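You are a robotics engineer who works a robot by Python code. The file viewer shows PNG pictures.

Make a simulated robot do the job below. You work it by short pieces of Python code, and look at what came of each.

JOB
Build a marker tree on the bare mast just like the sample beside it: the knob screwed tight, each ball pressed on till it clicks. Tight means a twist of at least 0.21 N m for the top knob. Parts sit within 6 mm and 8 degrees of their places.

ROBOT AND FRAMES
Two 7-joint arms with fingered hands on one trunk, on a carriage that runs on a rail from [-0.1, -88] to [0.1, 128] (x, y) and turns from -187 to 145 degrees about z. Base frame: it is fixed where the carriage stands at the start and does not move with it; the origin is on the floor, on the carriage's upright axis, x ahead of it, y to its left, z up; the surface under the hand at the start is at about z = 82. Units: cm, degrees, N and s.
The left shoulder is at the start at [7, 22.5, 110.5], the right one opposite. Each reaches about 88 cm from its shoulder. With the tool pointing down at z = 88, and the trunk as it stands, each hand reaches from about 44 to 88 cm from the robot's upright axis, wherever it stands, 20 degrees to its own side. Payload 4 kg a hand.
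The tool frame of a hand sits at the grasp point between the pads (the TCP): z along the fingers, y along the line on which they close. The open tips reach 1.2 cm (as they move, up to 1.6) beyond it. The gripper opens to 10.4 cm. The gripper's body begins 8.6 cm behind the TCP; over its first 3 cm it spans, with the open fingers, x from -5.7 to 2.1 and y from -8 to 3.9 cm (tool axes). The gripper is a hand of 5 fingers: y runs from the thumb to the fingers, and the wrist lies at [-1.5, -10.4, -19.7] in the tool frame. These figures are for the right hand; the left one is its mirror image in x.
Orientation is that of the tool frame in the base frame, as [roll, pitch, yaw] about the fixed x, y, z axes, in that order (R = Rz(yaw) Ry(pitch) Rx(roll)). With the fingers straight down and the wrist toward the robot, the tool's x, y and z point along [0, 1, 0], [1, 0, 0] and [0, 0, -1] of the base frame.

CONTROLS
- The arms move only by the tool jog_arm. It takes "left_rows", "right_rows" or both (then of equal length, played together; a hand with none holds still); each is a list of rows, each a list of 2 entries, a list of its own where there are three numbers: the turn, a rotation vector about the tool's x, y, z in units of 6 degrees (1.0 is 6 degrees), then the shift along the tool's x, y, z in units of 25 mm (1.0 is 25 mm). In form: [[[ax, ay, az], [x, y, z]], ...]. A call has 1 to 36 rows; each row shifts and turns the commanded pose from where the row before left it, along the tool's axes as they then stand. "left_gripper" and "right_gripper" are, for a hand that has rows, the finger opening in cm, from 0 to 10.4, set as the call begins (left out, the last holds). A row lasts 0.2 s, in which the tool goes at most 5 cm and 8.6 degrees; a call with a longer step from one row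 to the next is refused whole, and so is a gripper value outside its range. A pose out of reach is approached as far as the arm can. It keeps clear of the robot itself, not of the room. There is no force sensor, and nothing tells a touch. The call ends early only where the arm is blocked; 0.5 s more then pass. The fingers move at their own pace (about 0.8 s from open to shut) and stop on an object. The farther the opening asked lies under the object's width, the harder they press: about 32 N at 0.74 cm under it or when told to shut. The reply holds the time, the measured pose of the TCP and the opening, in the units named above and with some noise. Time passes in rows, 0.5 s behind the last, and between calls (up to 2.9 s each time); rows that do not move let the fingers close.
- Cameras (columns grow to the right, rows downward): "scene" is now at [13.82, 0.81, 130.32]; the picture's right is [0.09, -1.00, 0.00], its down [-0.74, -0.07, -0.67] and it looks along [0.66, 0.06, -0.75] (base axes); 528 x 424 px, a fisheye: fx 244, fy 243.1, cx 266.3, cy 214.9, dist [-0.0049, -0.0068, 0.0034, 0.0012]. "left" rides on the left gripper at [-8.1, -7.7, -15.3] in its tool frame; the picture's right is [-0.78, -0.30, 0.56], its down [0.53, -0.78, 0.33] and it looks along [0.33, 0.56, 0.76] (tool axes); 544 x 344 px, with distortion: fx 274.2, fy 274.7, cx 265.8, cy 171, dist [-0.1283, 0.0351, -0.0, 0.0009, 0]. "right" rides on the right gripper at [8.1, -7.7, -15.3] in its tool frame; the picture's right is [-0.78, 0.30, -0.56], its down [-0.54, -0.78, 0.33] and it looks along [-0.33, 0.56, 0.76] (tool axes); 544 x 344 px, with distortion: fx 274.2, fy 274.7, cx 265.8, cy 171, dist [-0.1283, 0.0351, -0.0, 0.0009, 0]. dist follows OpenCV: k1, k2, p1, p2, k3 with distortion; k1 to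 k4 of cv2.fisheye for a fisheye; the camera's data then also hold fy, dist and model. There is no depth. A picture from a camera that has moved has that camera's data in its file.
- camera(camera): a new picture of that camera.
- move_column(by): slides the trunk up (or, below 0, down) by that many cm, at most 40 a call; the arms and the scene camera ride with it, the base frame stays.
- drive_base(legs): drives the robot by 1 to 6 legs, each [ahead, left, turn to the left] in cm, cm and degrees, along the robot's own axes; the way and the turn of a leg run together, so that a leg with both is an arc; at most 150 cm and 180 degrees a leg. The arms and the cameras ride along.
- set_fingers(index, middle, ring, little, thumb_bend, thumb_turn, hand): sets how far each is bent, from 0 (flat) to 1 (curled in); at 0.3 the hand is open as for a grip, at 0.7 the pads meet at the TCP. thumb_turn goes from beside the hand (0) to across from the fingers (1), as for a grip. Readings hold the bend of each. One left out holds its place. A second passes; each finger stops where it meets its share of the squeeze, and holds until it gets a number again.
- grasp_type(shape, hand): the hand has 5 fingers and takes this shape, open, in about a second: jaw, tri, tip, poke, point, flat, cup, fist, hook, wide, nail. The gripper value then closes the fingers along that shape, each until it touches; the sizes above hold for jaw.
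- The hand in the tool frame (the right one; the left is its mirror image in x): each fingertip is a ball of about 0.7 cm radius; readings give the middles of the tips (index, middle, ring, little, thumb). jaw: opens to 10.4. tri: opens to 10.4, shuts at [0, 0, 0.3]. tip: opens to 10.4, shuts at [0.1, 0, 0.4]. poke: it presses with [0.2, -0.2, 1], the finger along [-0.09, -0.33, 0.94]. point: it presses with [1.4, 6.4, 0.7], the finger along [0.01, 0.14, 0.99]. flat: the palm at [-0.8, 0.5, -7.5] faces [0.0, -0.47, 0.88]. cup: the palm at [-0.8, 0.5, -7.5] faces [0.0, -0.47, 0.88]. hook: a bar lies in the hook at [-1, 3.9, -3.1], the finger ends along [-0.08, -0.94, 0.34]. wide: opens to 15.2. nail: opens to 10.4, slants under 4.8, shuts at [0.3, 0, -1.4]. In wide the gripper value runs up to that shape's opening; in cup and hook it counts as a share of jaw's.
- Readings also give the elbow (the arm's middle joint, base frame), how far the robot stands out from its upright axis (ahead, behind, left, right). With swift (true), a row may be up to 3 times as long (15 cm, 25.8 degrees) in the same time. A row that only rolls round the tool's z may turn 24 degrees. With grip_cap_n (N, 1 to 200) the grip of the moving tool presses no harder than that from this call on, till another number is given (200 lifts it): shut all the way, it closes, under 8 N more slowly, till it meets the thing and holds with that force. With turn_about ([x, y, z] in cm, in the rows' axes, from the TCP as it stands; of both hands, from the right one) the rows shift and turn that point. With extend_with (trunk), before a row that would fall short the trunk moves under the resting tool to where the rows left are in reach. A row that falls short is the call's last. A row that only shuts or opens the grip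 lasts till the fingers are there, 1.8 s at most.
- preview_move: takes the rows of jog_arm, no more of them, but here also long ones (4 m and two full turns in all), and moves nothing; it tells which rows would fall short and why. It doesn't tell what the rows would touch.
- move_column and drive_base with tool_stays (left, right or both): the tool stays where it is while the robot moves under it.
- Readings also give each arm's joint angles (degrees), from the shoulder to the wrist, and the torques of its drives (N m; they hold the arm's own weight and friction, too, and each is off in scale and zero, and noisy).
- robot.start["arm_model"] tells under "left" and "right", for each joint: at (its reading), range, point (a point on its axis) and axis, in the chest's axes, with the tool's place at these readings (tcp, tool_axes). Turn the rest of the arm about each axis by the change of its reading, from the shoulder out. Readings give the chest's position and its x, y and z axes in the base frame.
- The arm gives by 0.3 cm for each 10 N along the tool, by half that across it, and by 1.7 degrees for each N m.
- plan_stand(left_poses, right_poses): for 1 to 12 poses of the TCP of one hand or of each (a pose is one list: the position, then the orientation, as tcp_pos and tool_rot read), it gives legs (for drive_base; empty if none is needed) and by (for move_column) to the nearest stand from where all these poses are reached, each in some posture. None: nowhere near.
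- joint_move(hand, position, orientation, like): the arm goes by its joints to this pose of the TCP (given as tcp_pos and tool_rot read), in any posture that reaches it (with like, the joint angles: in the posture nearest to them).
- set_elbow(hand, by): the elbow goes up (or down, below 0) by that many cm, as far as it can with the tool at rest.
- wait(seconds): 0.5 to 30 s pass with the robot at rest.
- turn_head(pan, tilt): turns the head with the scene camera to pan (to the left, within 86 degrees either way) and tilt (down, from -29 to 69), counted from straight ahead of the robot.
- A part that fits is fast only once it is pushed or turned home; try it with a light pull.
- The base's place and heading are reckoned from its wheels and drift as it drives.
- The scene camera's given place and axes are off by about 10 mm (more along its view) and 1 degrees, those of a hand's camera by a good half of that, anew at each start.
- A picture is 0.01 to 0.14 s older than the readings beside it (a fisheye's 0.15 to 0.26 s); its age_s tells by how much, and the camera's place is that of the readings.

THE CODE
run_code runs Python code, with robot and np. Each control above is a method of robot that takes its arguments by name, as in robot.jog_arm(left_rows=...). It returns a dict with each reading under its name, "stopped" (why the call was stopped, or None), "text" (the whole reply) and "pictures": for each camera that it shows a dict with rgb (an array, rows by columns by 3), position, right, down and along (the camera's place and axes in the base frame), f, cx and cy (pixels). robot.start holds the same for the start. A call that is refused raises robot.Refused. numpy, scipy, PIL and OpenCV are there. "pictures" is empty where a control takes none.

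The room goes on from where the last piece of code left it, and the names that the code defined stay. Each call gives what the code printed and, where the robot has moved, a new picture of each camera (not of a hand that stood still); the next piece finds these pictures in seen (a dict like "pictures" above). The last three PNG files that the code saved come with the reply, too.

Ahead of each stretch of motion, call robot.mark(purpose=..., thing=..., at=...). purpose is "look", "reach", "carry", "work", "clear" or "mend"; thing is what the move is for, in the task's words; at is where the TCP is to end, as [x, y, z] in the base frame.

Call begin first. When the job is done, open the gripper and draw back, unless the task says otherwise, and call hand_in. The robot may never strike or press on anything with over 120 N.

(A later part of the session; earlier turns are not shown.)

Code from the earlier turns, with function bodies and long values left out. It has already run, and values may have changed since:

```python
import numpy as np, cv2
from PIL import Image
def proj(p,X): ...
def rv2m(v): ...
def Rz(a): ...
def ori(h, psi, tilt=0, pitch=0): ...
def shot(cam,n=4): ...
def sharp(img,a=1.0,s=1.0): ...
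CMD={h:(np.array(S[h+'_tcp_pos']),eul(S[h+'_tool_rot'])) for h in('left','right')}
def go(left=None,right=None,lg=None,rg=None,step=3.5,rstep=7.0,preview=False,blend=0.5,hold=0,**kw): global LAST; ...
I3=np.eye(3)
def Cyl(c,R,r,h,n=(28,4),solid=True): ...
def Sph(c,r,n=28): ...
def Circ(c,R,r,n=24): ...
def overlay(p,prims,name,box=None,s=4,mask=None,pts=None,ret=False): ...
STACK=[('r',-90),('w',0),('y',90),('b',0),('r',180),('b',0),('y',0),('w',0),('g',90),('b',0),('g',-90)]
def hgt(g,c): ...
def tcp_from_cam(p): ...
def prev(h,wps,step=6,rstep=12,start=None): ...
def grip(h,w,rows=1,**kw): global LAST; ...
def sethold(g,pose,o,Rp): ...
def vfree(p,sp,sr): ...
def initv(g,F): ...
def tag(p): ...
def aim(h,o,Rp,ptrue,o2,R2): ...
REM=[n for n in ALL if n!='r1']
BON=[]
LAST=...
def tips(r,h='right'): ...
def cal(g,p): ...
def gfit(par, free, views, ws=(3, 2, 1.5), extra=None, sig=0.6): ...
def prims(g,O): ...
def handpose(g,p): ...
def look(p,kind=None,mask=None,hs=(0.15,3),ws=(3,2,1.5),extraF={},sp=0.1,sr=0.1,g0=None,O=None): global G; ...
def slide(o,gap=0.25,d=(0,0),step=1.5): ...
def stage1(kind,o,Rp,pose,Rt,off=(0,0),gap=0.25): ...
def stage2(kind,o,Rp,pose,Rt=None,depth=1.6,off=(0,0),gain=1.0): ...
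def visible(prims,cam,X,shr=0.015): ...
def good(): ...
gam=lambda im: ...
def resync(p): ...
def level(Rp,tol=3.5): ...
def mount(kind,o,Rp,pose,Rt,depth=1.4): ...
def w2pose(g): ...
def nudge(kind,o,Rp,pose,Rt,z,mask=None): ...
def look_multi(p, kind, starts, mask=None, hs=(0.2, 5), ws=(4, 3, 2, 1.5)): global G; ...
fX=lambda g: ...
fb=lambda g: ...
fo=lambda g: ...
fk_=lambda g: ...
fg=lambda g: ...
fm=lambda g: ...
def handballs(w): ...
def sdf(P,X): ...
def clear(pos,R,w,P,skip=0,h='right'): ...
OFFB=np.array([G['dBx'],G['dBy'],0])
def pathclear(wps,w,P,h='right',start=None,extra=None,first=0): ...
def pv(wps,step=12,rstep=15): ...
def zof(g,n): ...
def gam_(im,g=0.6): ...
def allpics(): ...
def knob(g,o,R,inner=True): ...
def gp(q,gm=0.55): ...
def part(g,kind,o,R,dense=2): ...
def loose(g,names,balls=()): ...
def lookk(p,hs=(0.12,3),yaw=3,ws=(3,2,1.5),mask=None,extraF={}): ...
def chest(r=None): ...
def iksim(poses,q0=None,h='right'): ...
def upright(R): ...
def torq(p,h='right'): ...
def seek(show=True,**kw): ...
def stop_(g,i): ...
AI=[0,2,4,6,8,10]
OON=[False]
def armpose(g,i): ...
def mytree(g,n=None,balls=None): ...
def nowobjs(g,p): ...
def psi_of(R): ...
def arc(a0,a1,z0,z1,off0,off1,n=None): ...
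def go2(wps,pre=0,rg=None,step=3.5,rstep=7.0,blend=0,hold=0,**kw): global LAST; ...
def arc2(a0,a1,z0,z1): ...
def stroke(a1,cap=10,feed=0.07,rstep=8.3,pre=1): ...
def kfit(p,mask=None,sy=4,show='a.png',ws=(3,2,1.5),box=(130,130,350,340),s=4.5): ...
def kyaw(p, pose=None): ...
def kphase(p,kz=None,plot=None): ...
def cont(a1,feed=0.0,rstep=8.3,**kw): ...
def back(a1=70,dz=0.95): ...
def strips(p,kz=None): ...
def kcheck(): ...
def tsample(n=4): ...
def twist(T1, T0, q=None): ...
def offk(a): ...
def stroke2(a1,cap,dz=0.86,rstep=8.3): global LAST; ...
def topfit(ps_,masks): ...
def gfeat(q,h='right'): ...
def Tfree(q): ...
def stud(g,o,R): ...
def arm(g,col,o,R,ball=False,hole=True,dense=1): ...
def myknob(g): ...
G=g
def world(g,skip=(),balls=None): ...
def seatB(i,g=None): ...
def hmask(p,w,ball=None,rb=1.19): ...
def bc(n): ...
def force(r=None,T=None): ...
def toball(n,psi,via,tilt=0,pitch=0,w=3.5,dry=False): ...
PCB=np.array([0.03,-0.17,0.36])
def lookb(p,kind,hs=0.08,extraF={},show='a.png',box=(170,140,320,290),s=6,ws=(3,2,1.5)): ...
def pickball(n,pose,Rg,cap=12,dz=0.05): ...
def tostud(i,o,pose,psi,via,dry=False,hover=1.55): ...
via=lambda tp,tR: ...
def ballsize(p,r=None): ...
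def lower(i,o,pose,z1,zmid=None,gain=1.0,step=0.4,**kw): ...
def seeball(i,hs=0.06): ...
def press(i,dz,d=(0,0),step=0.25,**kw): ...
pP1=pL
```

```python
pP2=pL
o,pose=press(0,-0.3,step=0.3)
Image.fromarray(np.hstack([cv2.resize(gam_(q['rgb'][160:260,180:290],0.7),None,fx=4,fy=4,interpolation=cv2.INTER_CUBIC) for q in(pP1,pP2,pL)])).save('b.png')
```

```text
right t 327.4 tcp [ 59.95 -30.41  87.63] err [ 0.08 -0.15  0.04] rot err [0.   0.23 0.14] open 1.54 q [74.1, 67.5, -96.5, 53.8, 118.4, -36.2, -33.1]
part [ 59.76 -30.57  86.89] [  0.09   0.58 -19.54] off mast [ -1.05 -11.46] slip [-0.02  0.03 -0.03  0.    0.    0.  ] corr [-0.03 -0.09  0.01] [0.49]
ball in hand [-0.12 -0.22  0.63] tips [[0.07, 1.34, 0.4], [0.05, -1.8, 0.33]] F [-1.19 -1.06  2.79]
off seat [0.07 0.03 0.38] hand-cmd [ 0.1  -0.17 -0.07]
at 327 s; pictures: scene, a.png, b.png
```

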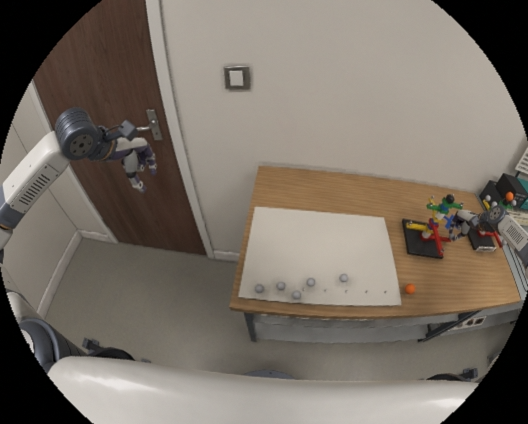

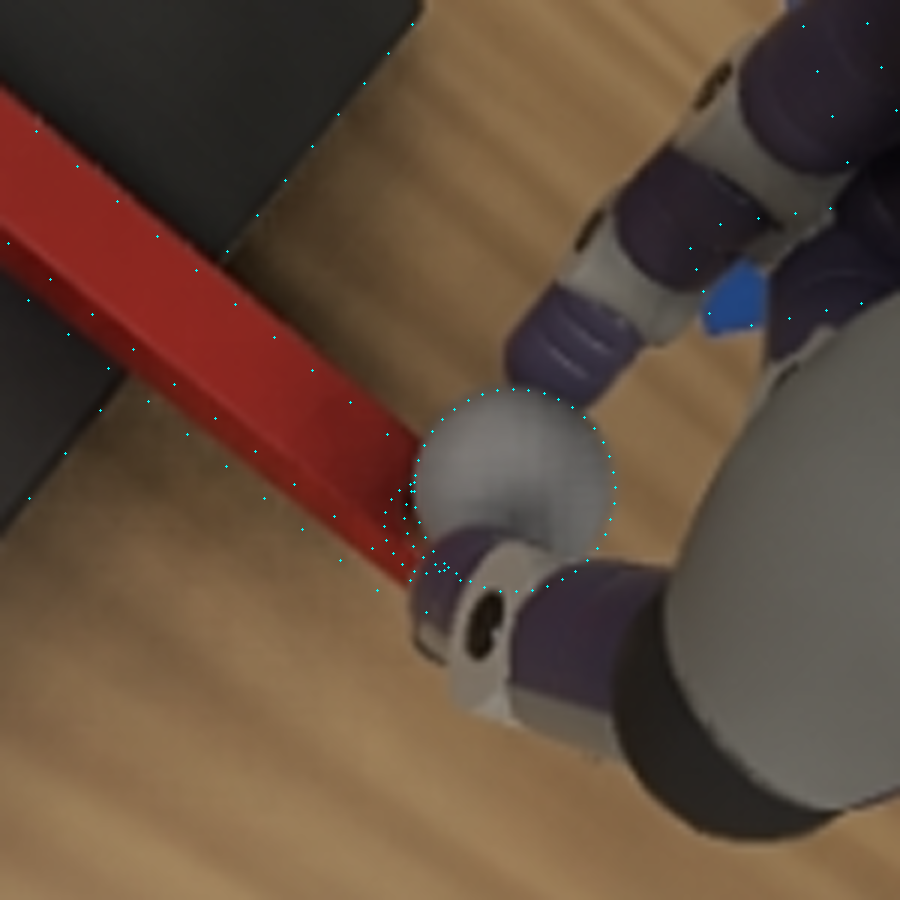

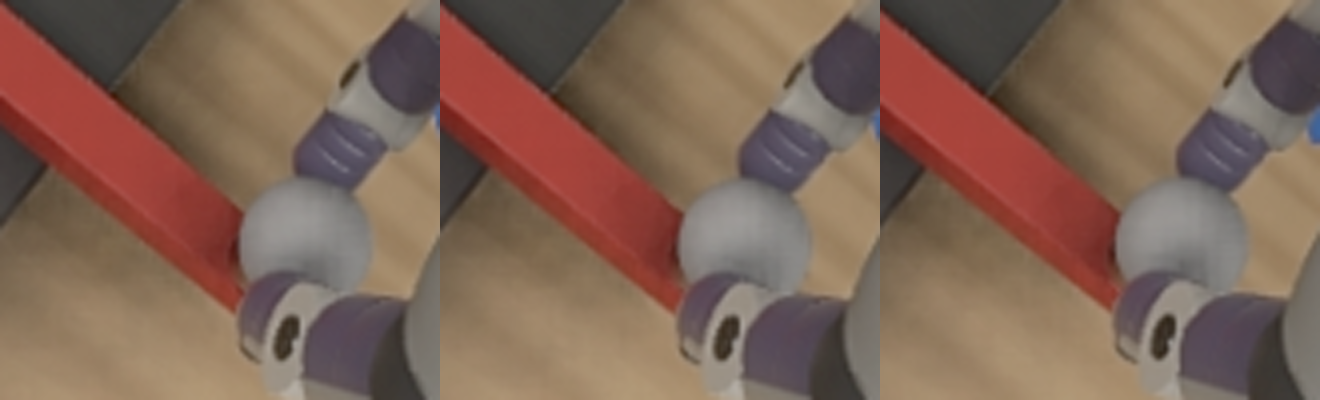

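```python
for i in AI: G['ap%d'%i]=0.
def armpose(g,i):
    z=g['zt']+g['ph']+sum(hgt(g,c) for c,_ in STACK[:i]); R=Rz(g['ma']+STACK[i][1]+g['ya%d'%i])@rv2m([0,np.radians(g['ap%d'%i]),0])
    return np.array([g['mx']+g['ax%d'%i],g['my']+g['ay%d'%i],z+0.7])-R@[0,0,0.7],R
def onstud(p,i,w=None,show=None,held_=True,bd0=0.1,ap0=0.):
    g=dict(G); tag(p); F=vfree(p,0.1,0.1); initv(g,F); g['bd']=bd0; F['bd']=(bd0,0.5); rb=G['br'] if i!='o' else G['orr']
    if i!='o':
        g['ap%d'%i]=ap0; F['ap%d'%i]=(ap0,2.0); F['ya%d'%i]=(G['ya%d'%i],0.5); F['ax%d'%i]=(G['ax%d'%i],0.03); F['ay%d'%i]=(G['ay%d'%i],0.03)
    def fb_(g): return [Sph(seatB(i,g)+(armpose(g,i)[1][:,2] if i!='o' else np.array([0,0,1.]))*g['bd'],rb,60)]
    keep=list(BON),OON[0]
    if i in BON: BON.remove(i)
    if i=='o': OON[0]=False
    try:
        O=nowobjs(g,p)+[fb_]; pos,R=tcp_from_cam(p); m=hmask(p,w or LAST['right_opening'],R.T@(seatB(i)-pos) if held_ else None,rb)
        g=gfit(g,F,[(p,O,m)],(4,3,2,1.5,1.2))
        if show: 
            uv=proj(cal(g,p),seatB(i))[0]; overlay(cal(g,p),prims(g,O),show,(uv[0]-85,uv[1]-75,uv[0]+65,uv[1]+75),6)
    finally: BON[:]=keep[0]; OON[0]=keep[1]
    print('ball above its seat %.2f (+-%.2f)'%(g['bd'],g['_sd']['bd']),'' if i=='o' else 'arm pitch %.1f yaw %.1f'%(g['ap%d'%i],g['ya%d'%i]),g['_med']); return g['bd'],(0 if i=='o' else g['ap%d'%i])
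for q in(pP1,pP2,pL): onstud(q,0,show='a.png')
P=world(G,balls=[0])
for a,t,pit in((40,-15,10),(45,-18,8),(45,-20,6),(50,-20,5),(55,-22,4),(60,-22,0)):
    R=ori('right',a,t,pit); pos=seatB(2)-R@PCB; Pm=[q for q in world(G,['B2'])]+[Cyl([40.25,y,83.3],I3,.4,.4) for y in range(0,37,6)]
    print(a,t,pit,[clear(pos+[0,0,dz],R,3.2,P,skip=1.0) for dz in(-0.4,1.8)],'mat',clear(bc('B2')+[0,0,.1]-R@PCB,R,3.3,Pm))
```

```text
ball above its seat -0.04 (+-0.04) arm pitch -0.5 yaw 0.5 [0.25]
ball above its seat 0.02 (+-0.04) arm pitch -1.1 yaw 0.6 [0.29]
ball above its seat 0.01 (+-0.05) arm pitch -2.0 yaw 0.8 [0.26]
40 -15 10 [{'thumb': 1.18, 'little': 1.3, 'palm-4': 1.66}, {'ring': 1.39, 'little': 1.39, 'thumb': 1.45}] mat {'index': 0.09, 'thumb': 1.03, 'middle': 3.84}
45 -18 8 [{'little': 1.25, 'thumb': 1.42, 'palm-4': 1.7}, {'little': 1.36, 'ring': 1.45, 'thumb': 1.55}] mat {'index': 0.19, 'thumb': 0.95, 'middle': 3.95}
45 -20 6 [{'little': 1.07, 'palm-4': 1.68, 'thumb': 1.72}, {'little': 1.2, 'ring': 1.39, 'thumb': 1.77}] mat {'index': 0.27, 'thumb': 0.87, 'middle': 4.04}
50 -20 5 [{'little': 1.09, 'palm-4': 1.52, 'thumb': 1.54}, {'little': 1.25, 'ring': 1.4, 'thumb': 1.62}] mat {'index': 0.31, 'thumb': 0.83, 'middle': 4.08}
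55 -22 4 [{'little': 1.14, 'palm-4': 1.58, 'thumb': 1.61}, {'little': 1.31, 'ring': 1.48, 'thumb': 1.62}] mat {'index': 0.36, 'thumb': 0.79, 'middle': 4.12}
60 -22 0 [{'little': 0.79, 'palm-4': 1.05, 'ring': 1.3}, {'little': 1.06, 'ring': 1.23, 'thumb': 1.55}] mat {'index': 0.53, 'thumb': 0.63, 'middle': 4.29}
at 327 s; pictures: a.png
```

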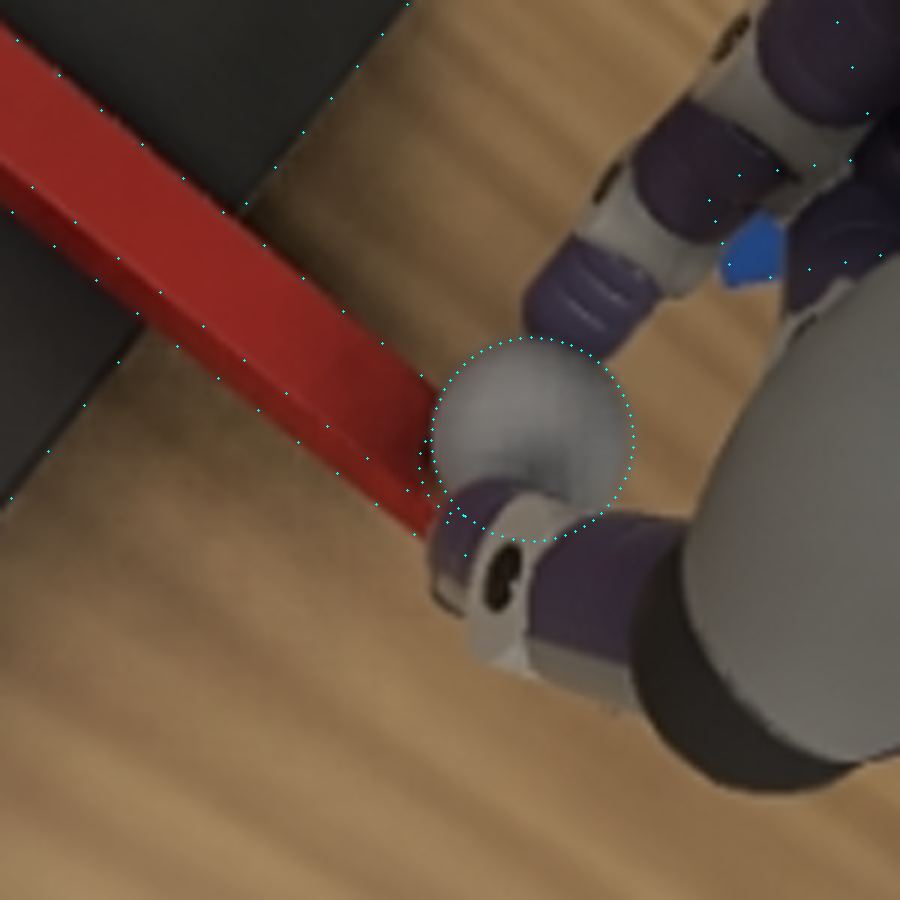

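```python
BON.append(0)
p0,R0_=CMD['right']
via=[(p0+[-0.3,-0.2,2.6],R0_,2.4),(np.array([53.0,-29.8,96.0]),R0_,4.2),(np.array([49.0,-19,99.0]),ori('right',15,-5),4.8),(np.array([45.0,2,96.0]),ori('right',40,-16,3),4.8)]
toball('B2',50,via,tilt=-20,pitch=5,w=3.4,dry=True)
R=ori('right',50,-20,5); prev('right',[(np.array([50,-25,100.]),R0_),(np.array([50,0,100.]),R),(seatB(2)-R@PCB,R)],step=9)
```

```text
16 rows: thumb 0.9, index 1.6, palm1 2.1, index 2.0, index 2.4, index 4.1, index 4.4, thumb 5.5, thumb 8.1, thumb 11.2, thumb 11.5, index 9.6, index 6.6, index 4.6, index 2.9, index 1.5
16 every row is in reach
right fingertips at the last pose, as now bent (base frame): [[44.8, 13.6, 84.1], [43.2, 13.5, 90.4], [44.1, 12.7, 91.6], [44.8, 12.0, 92.5], [42.7, 11.3, 84.5]]
9 every row is in reach
right fingertips at the last pose, as now bent (base frame): [[62.7, -9.7, 90.7], [61.1, -9.8, 97.0], [62.0, -10.6, 98.2], [62.7, -11.3, 99.0], [60.6, -12.0, 91.0]]
at 327 s; pictures: scene
```

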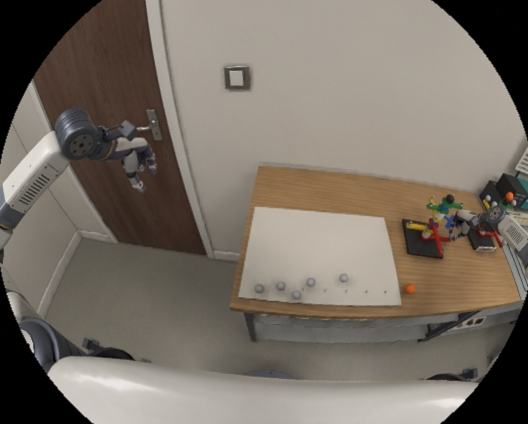

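```python
def locballs(p,n,w):
    old=bc(n); F={}
    for k in REM:
        for a in'xy': F[k+a]=(G[k+a],0.35 if k==n else 0.15)
    _,_,pose,out=look(p,None,hmask(p,w),ws=(5,4,3,2,1.5),extraF=F,sp=0.07,sr=0.08); print(n,'moved',bc(n)-old)
    overlay(out[0],out[1],'a.png',(150,130,320,300),5.5); return pose
def toball(n,psi,via,tilt=0,pitch=0,w=3.5,dry=False):
    R=ori('right',psi,tilt,pitch); pg=bc(n)+[0,0,0.0]-R@PCB-OFFB+[0,0.15,0]
    wps=via+[(pg+[0,0,7],R,4.5),(pg+[0,0,2.3],R,2.8)]
    if dry: pathclear(wps,w,world(G)); prev('right',wps+[(pg,R)],step=9,rstep=14); return
    robot.mark(purpose='reach',thing='orange ball' if n=='ob' else 'grey ball',at=pg.tolist())
    r=go(right=wps); p=shot('right',8); globals()['pH']=p; return locballs(p,n,w),R
def letgo(dz,w=3.4,thing='grey ball'):
    p0,R0_=CMD['right']; robot.mark(purpose='clear',thing=thing,at=(p0+[0,0,2.5]).tolist()); return go(right=[(p0-[0,0,dz],R0_)],rg=w,hold=1)
r=letgo(0.4)
p=tag(shot('right',8)); onstud(p,0,show='b.png',held_=False)
pose,Rg=toball('B2',50,via,tilt=-20,pitch=5,w=3.4)
```

```text
right t 328.5 tcp [ 59.82 -30.5   87.32] err [-0.05 -0.24  0.13] rot err [0.02 0.03 0.04] open 3.27 q [73.5, 67.1, -96.2, 53.2, 118.9, -36.1, -33.7]
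ball above its seat 0.04 (+-0.04) arm pitch -1.0 yaw 0.7 [0.25]
right t 332.3 tcp [43.96 12.76 86.86] err [-0.   -0.1   0.11] rot err [ 0.01 -0.14 -0.17] open 3.62 q [73.8, 56.2, -105.7, 130.4, 26.4, -58.6, 38.8]
corr [0.2  0.05 0.01] [0.24]
B2 moved [-0.08  0.18  0.  ]
at 332 s; pictures: scene, right, b.png, a.png
```

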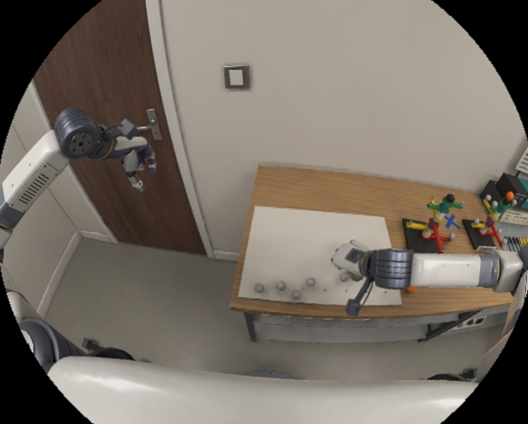

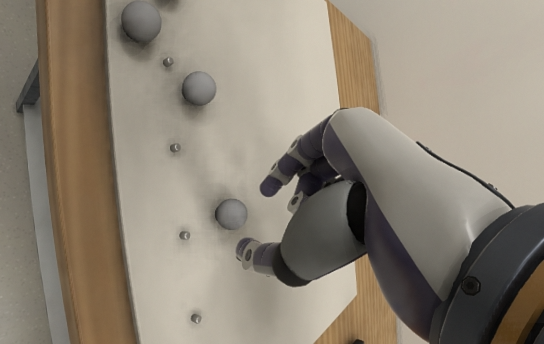

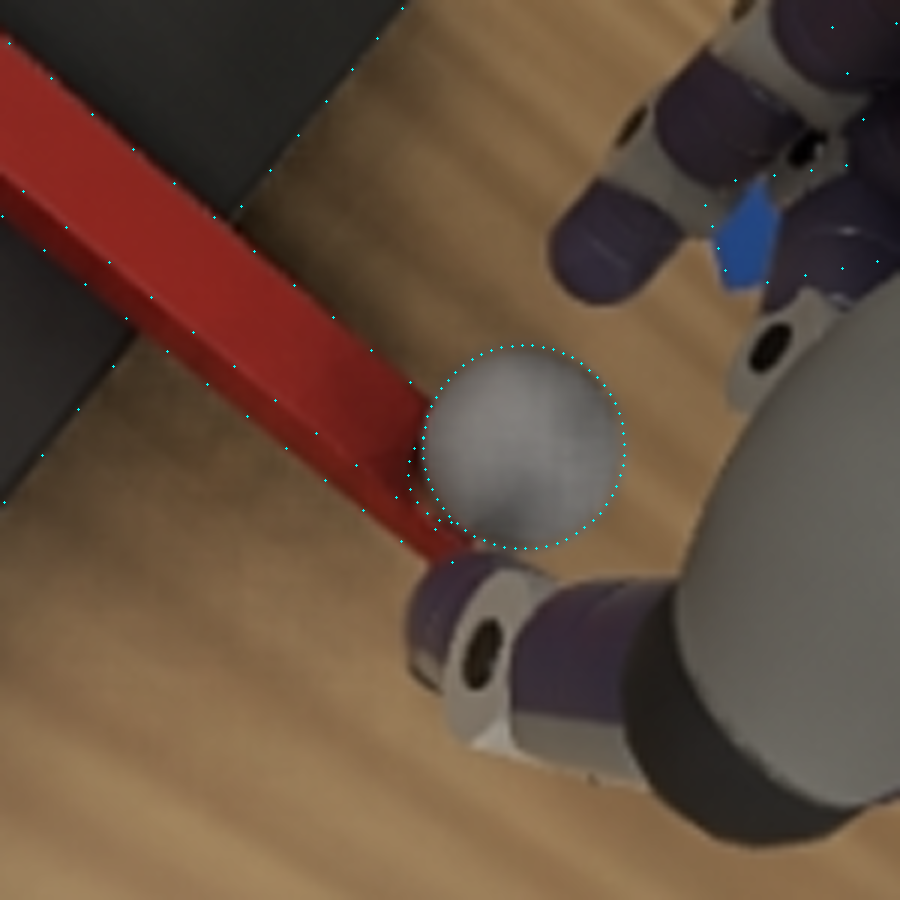

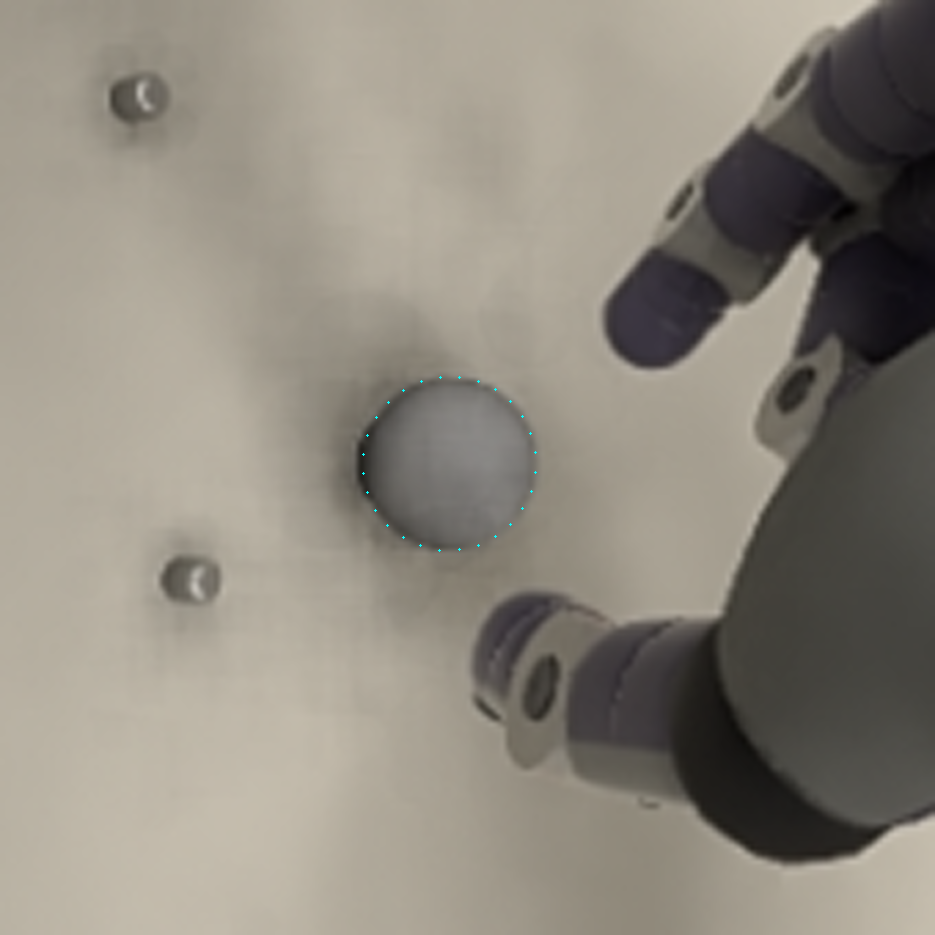

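```python
def pickball(n,pose,Rg,cap=12,dz=0.0):
    kind='o' if n=='ob' else 'B'; c=pose[0]+pose[1]@PCB
    tp,tR=aim('right',c,pose[1],pose[0],bc(n)+[0,0,dz],Rg)
    r=go(right=[(tp,tR)],step=1.3)
    r=grip('right',0,grip_cap_n=cap)
    p=tag(shot('right',8)); REM.remove(n); sethold(G,handpose(G,p),bc(n),I3); globals()['pL']=p
    o,pose=lookb(p,kind,hs=0.1); ballsize(p,G['br'] if kind=='B' else G['orr']); print('ball moved',o-bc(n)); return o,pose
o,pose=pickball('B2',pose,Rg)
via=lambda tp,tR:[(np.array([51,6,92.5]),tR,4.6),(tp+[-1.5,5,1.2],tR,4.2),(tp+[-0.2,1.0,0.4],tR,2.6)]
tostud(2,o,pose,50,via,dry=True)
```

```text
right t 333.3 tcp [43.99 13.12 84.42] err [ 0.04 -0.03  0.12] rot err [ 0.08 -0.24 -0.01] open 3.62 q [70.4, 54.9, -106.2, 127.7, 22.5, -56.8, 39.8]
right t 334.9 tcp [44.03 13.1  84.43] err [ 0.08 -0.05  0.13] rot err [ 0.09 -0.38  0.03] open 2.04 q [70.4, 54.9, -106.2, 127.7, 22.6, -56.8, 39.7]
[[-0.03, 1.68, 0.36], [0.04, -1.58, 0.19]]
part [44.   12.9  84.22] [ 0.03 -0.12 -0.01] off mast [-16.81  32.  ] slip [-0.    0.12 -0.02  0.    0.    0.  ] corr [0.15 0.03 0.12] [0.21]
ball in hand [ 0.05 -0.12  0.27] tips [[-0.03, 1.68, 0.36], [0.04, -1.58, 0.19]] F [ 0.01 -0.06 -0.24]
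by size [ 0.42 -0.32 -0.3 ] 0.1 [0.61]
ball moved [0.06 0.03 0.1 ]
11 rows: held 0.4, held 1.9, held 3.8, held 5.8, held 7.4, held 8.3, thumb 8.5, thumb 5.5, held 3.0, held 1.3, held 0.4
11 every row is in reach
right fingertips at the last pose, as now bent (base frame): [[62.8, -9.5, 89.8], [61.0, -9.8, 95.6], [61.8, -10.9, 96.8], [62.5, -11.3, 97.8], [60.7, -11.9, 90.2]]
at 335 s; pictures: scene, right, a.png
```

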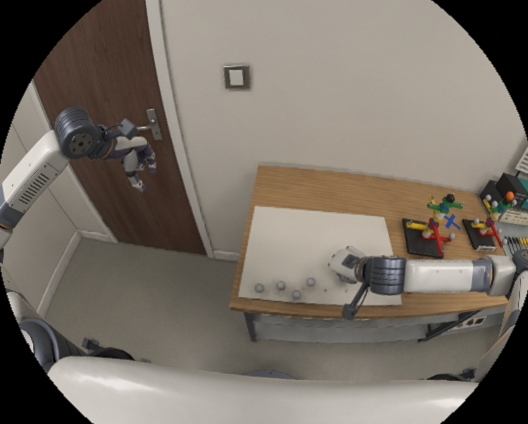

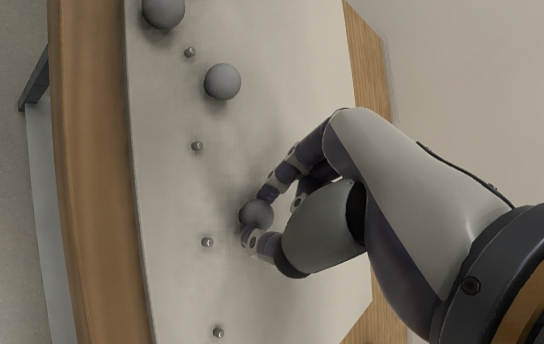

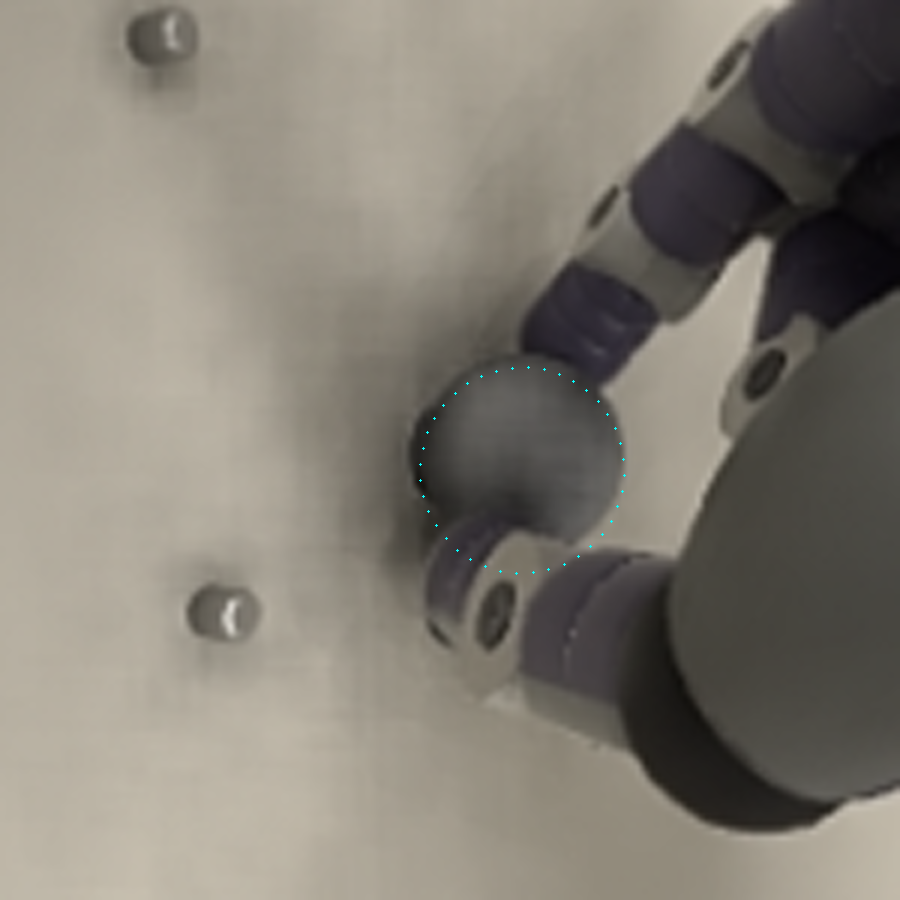

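```python
def ring(g,o,R=I3): return [Circ(o-R[:,2]*g['rz'],R,g['rr_'],40)]
G.update(rz=1.2,rr_=0.6)
def refitball(p,kind='B',hs=0.1,show='a.png'):
    # start from the middle between the tips along the closing line
    t=np.array(tips(LAST)); G['_ho'][1]=t[:,1].mean()+0.03
    o,pose=lookb(p,kind,hs=hs,ws=(4,3,2,1.5),show=None); pc=cal(G,p); uv=proj(pc,o)[0]
    if show: overlay(gp(pc,0.65),part(G,kind,o,I3)+ring(G,o),show,(uv[0]-30,uv[1]-30,uv[0]+30,uv[1]+30),14)
    return o,pose
G['_ho']=np.array([0.03,0.05,0.33]); o,pose=refitball(pL); ballsize(pL); print(o-bc('B2'))
pc=cal(G,pH); uv=proj(pc,bc('B2'))[0]; overlay(gp(pc,0.65),part(G,'B',bc('B2'),I3)+ring(G,bc('B2')),'b.png',(uv[0]-30,uv[1]-30,uv[0]+30,uv[1]+30),14)
```

```text
part [44.12 13.04 84.13] [ 0.03 -0.12 -0.01] off mast [-16.69  32.15] slip [-0.04  0.02 -0.02  0.    0.    0.  ] corr [0.15 0.03 0.12] [0.15]
ball in hand [0.08 0.07 0.33] tips [[-0.03, 1.68, 0.36], [0.04, -1.58, 0.19]] F [ 0.01 -0.06 -0.24]
by size [ 0.29 -0.16 -0.04] 0.09 [0.18]
[0.18 0.17 0.01]
at 335 s; pictures: a.png, b.png
```

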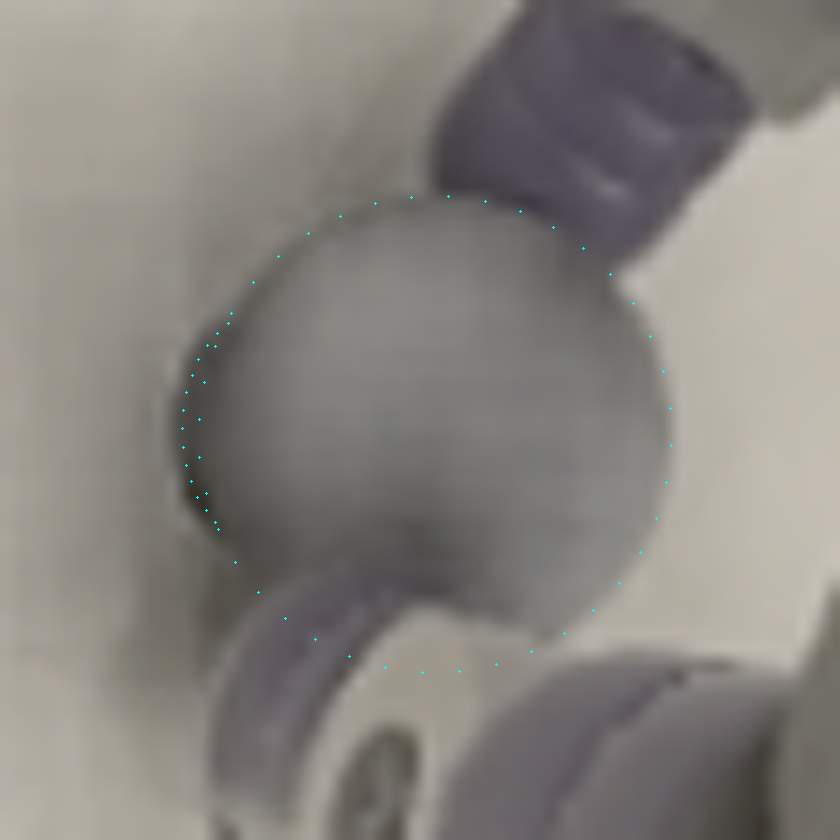

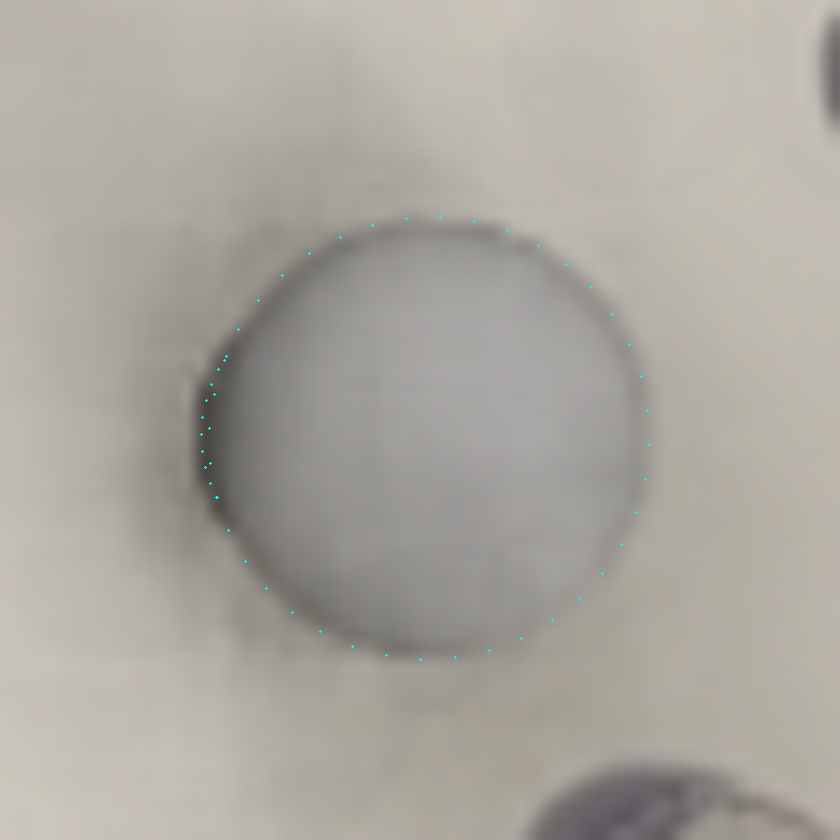

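```python
def seeball(i,hs=0.06):
    p=tag(shot('right',8)); kind='o' if i=='o' else 'B'
    o,pose=lookb(p,kind,hs=hs,show=None); pc=cal(G,p); uv=proj(pc,o)[0]
    overlay(gp(pc,0.75),prims(G,nowobjs(G,p))+part(G,kind,o,I3)+(ring(G,o) if kind=='B' else []),'a.png',(uv[0]-70,uv[1]-60,uv[0]+50,uv[1]+55),7.5)
    print('off seat',o-seatB(i),'hand-cmd',pose[0]-CMD['right'][0]); globals()['pL']=p; return o,pose
o,pose=tostud(2,o,pose,50,via)
```

```text
right t 337.5 tcp [ 61.64 -10.75  92.52] err [ 0.08 -0.17  0.05] rot err [-0.   -0.04 -0.27] open 2.04 q [89.4, 66.2, -106.2, 87.1, 92.8, -36.3, -37.9]
part [ 61.71 -10.8   92.18] [-0.05  0.1   1.19] off mast [0.91 8.31] slip [-0.02  0.01 -0.01  0.    0.    0.  ] corr [ 0.19 -0.13  0.13] [0.33]
ball in hand [0.1  0.07 0.34] tips [[-0.03, 1.68, 0.36], [0.04, -1.58, 0.19]] F [ 0.52 -0.12 -0.22]
off seat [-0.02 -0.11  1.43] hand-cmd [ 0.11 -0.24  0.07]
at 338 s; pictures: scene, right, a.png
```

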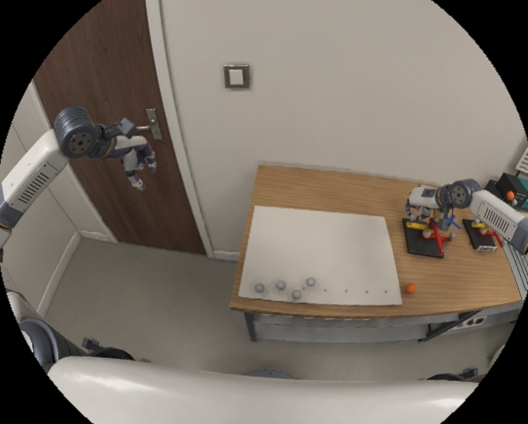

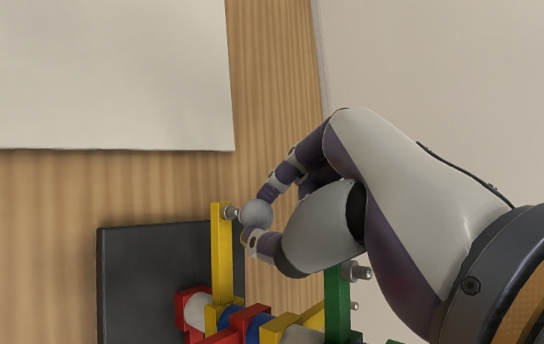

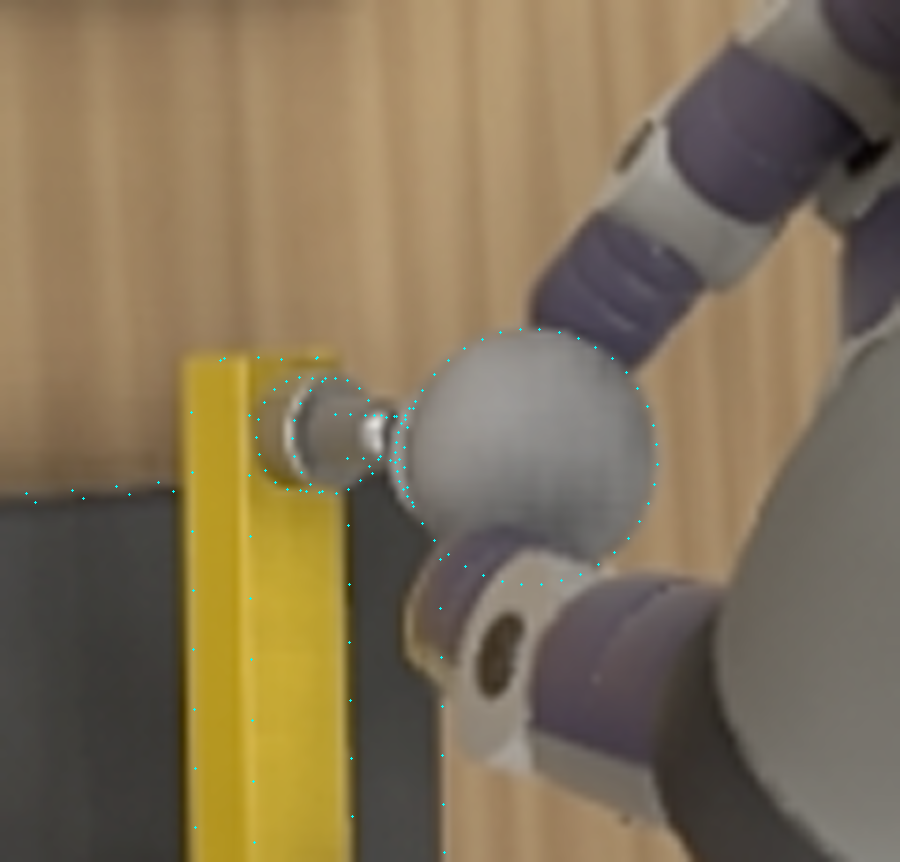

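```python
p=tag(shot('right',20)); o,pose=lookb(p,'B',hs=0.03,extraF={'ya2':(G['ya2'],0.3),'ap2':(0,0.5),'ay2':(G['ay2'],0.04)},show=None); print(o-seatB(2),G['ya2'],G['ap2'],G['ay2'])
pc=cal(G,p); uv=proj(pc,o)[0]; box=(int(uv[0]-42),int(uv[1]-22),int(uv[0]+22),int(uv[1]+22))
a=overlay(gp(pc,0.8),prims(G,nowobjs(G,p))+part(G,'B',o,I3)+ring(G,o),None,box,14,ret=True); b=cv2.resize(gam_(sharp(p['rgb'],0.6),0.8)[box[1]:box[3],box[0]:box[2]],None,fx=14,fy=14,interpolation=cv2.INTER_CUBIC)
Image.fromarray(np.vstack([a,b])).save('a.png')
```

```text
part [ 61.7  -10.79  92.19] [-0.05  0.08  1.21] off mast [0.89 8.32] slip [-0.  0.  0.  0.  0.  0.] corr [ 0.18 -0.12  0.14] [0.3]
ball in hand [0.1  0.06 0.33] tips [[-0.03, 1.68, 0.36], [0.04, -1.58, 0.19]] F [ 0.52 -0.12 -0.22]
[-0.01 -0.15  1.49] 0.14607885488912012 0.3946186175381912 -0.002035945627870961
at 338 s; pictures: a.png
```

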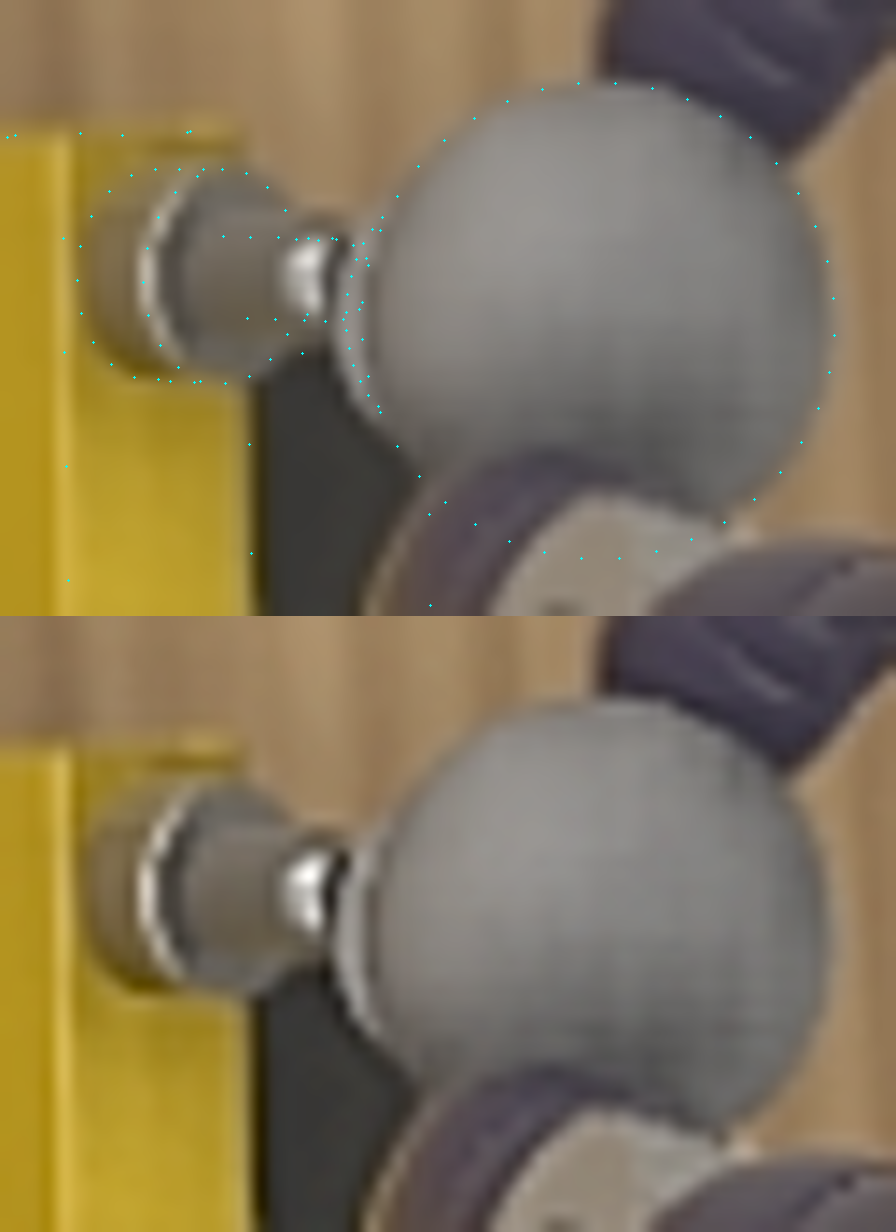

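```python
G.update(rz=1.25,rr_=0.63); G['ap2']=0.2
o,pose=lower(2,o,pose,0.5,zmid=1.2)
```

```text
right t 338.6 tcp [ 61.66 -10.71  91.66] err [ 0.09 -0.27  0.16] rot err [-0.   -0.04 -0.17] open 2.04 q [88.3, 65.6, -106.3, 86.5, 92.4, -35.2, -37.8]
part [ 61.79 -10.62  91.33] [-0.12  0.09  1.23] off mast [0.98 8.49] slip [-0. -0.  0.  0.  0.  0.] corr [ 0.21 -0.13  0.05] [0.36]
ball in hand [0.1  0.06 0.33] tips [[-0.03, 1.68, 0.36], [0.04, -1.58, 0.19]] F [ 0.75  0.07 -0.57]
off seat [0.08 0.03 0.6 ] hand-cmd [ 0.18 -0.19  0.18]
at 339 s; pictures: scene, right, a.png
```

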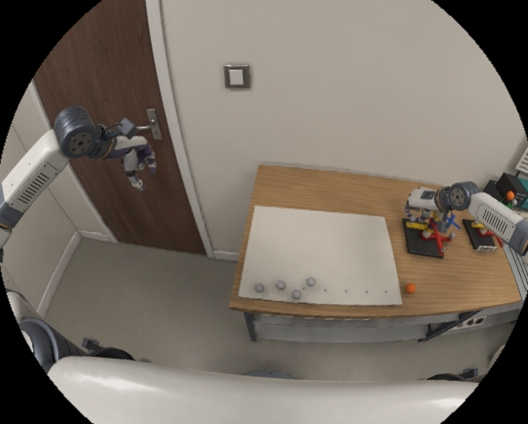

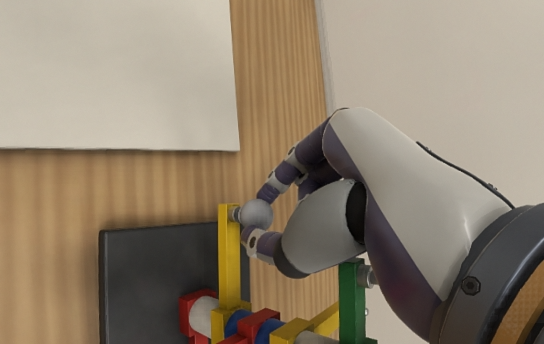

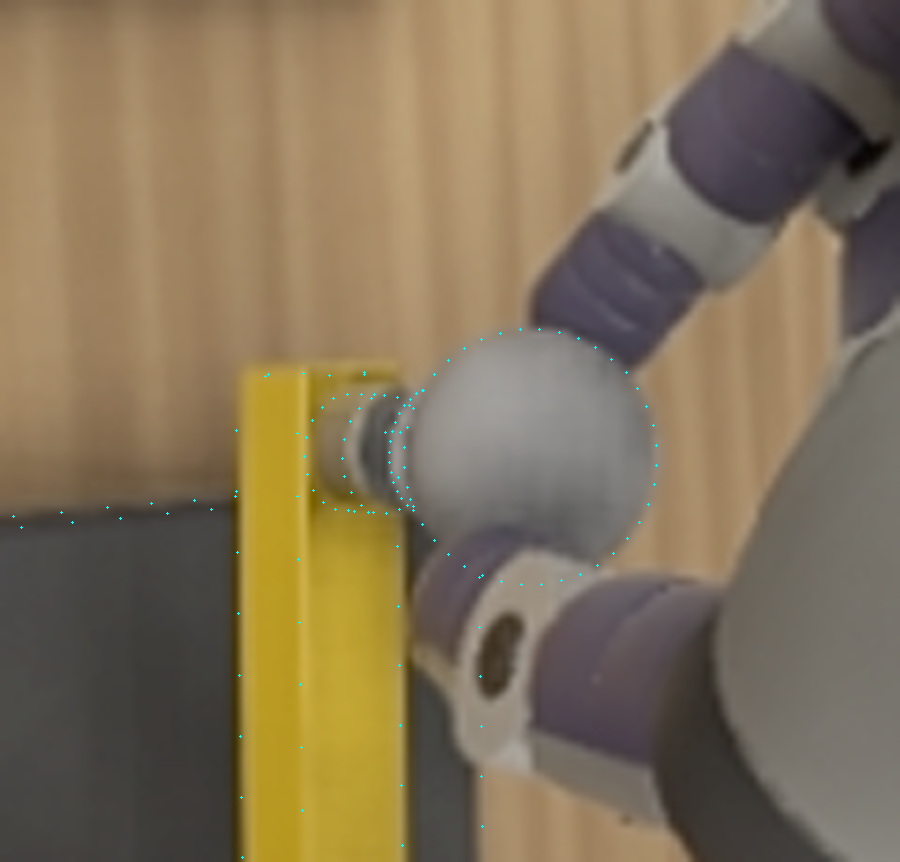

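```python
def press(i,dz,d=(0,0),step=0.3,ap0=0.,**kw):
    p0,R0_=CMD['right']; r=go(right=[(p0+[d[0],d[1],-dz],R0_,step)],blend=0,**kw)
    p=tag(shot('right',8)); globals()['pL']=p; bd,ap=onstud(p,i,show='a.png',ap0=ap0); print('F',force(),'tips',tips(r)); return bd,ap,force()
robot.mark(purpose='work',thing='grey ball',at=(CMD['right'][0]-[0,0,0.7]).tolist())
bd,ap,Fv=press(2,0.95,ap0=0.5)
```

```text
right t 339.7 tcp [ 61.68 -10.48  90.83] err [ 0.11 -0.04  0.28] rot err [-0.06 -0.12 -0.17] open 1.95 q [87.3, 65.3, -106.3, 86.1, 92.1, -34.1, -37.7]
ball above its seat 0.00 (+-0.02) arm pitch 1.6 yaw 0.1 [0.26]
F [ 0.53  0.35 -3.81] tips [[-0.03, 1.68, 0.36], [0.09, -1.62, 0.39]]
at 340 s; pictures: scene, right, a.png
```

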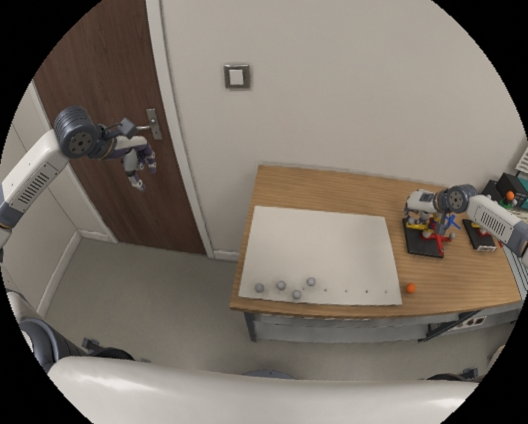

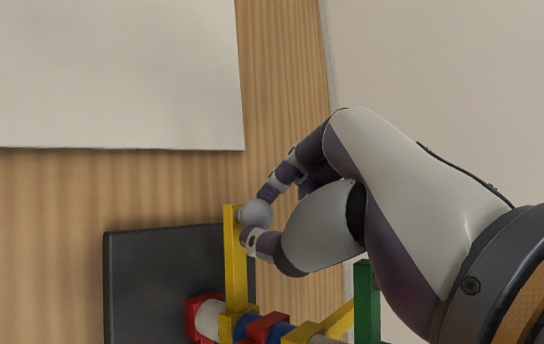

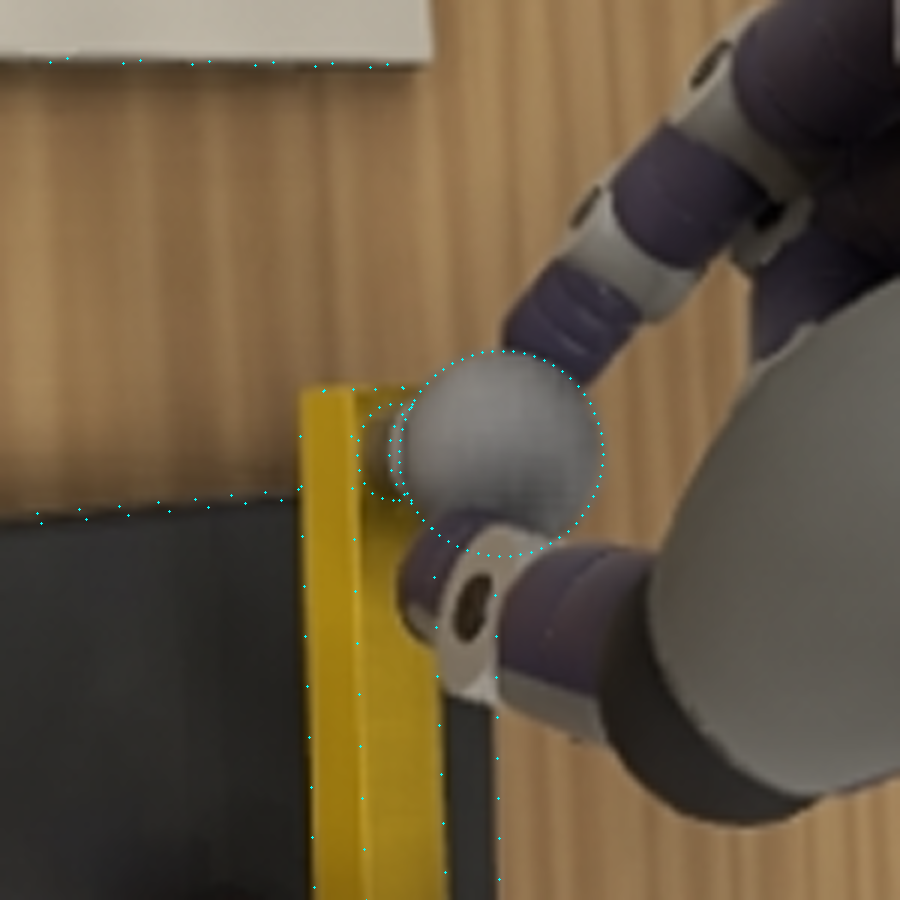

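```python
bd,ap,Fv=press(2,0.6,ap0=2.5)
```

```text
right t 340.7 tcp [ 61.56 -10.47  90.58] err [-0.01 -0.03  0.63] rot err [-0.18 -0.42 -0.24] open 1.96 q [86.8, 65.1, -106.2, 85.8, 92.0, -33.5, -37.8]
ball above its seat 0.02 (+-0.02) arm pitch 2.3 yaw -0.1 [0.25]
F [ 2.16  0.22 -8.34] tips [[-0.01, 1.64, 0.31], [0.09, -1.62, 0.39]]
at 341 s; pictures: scene, a.png
```

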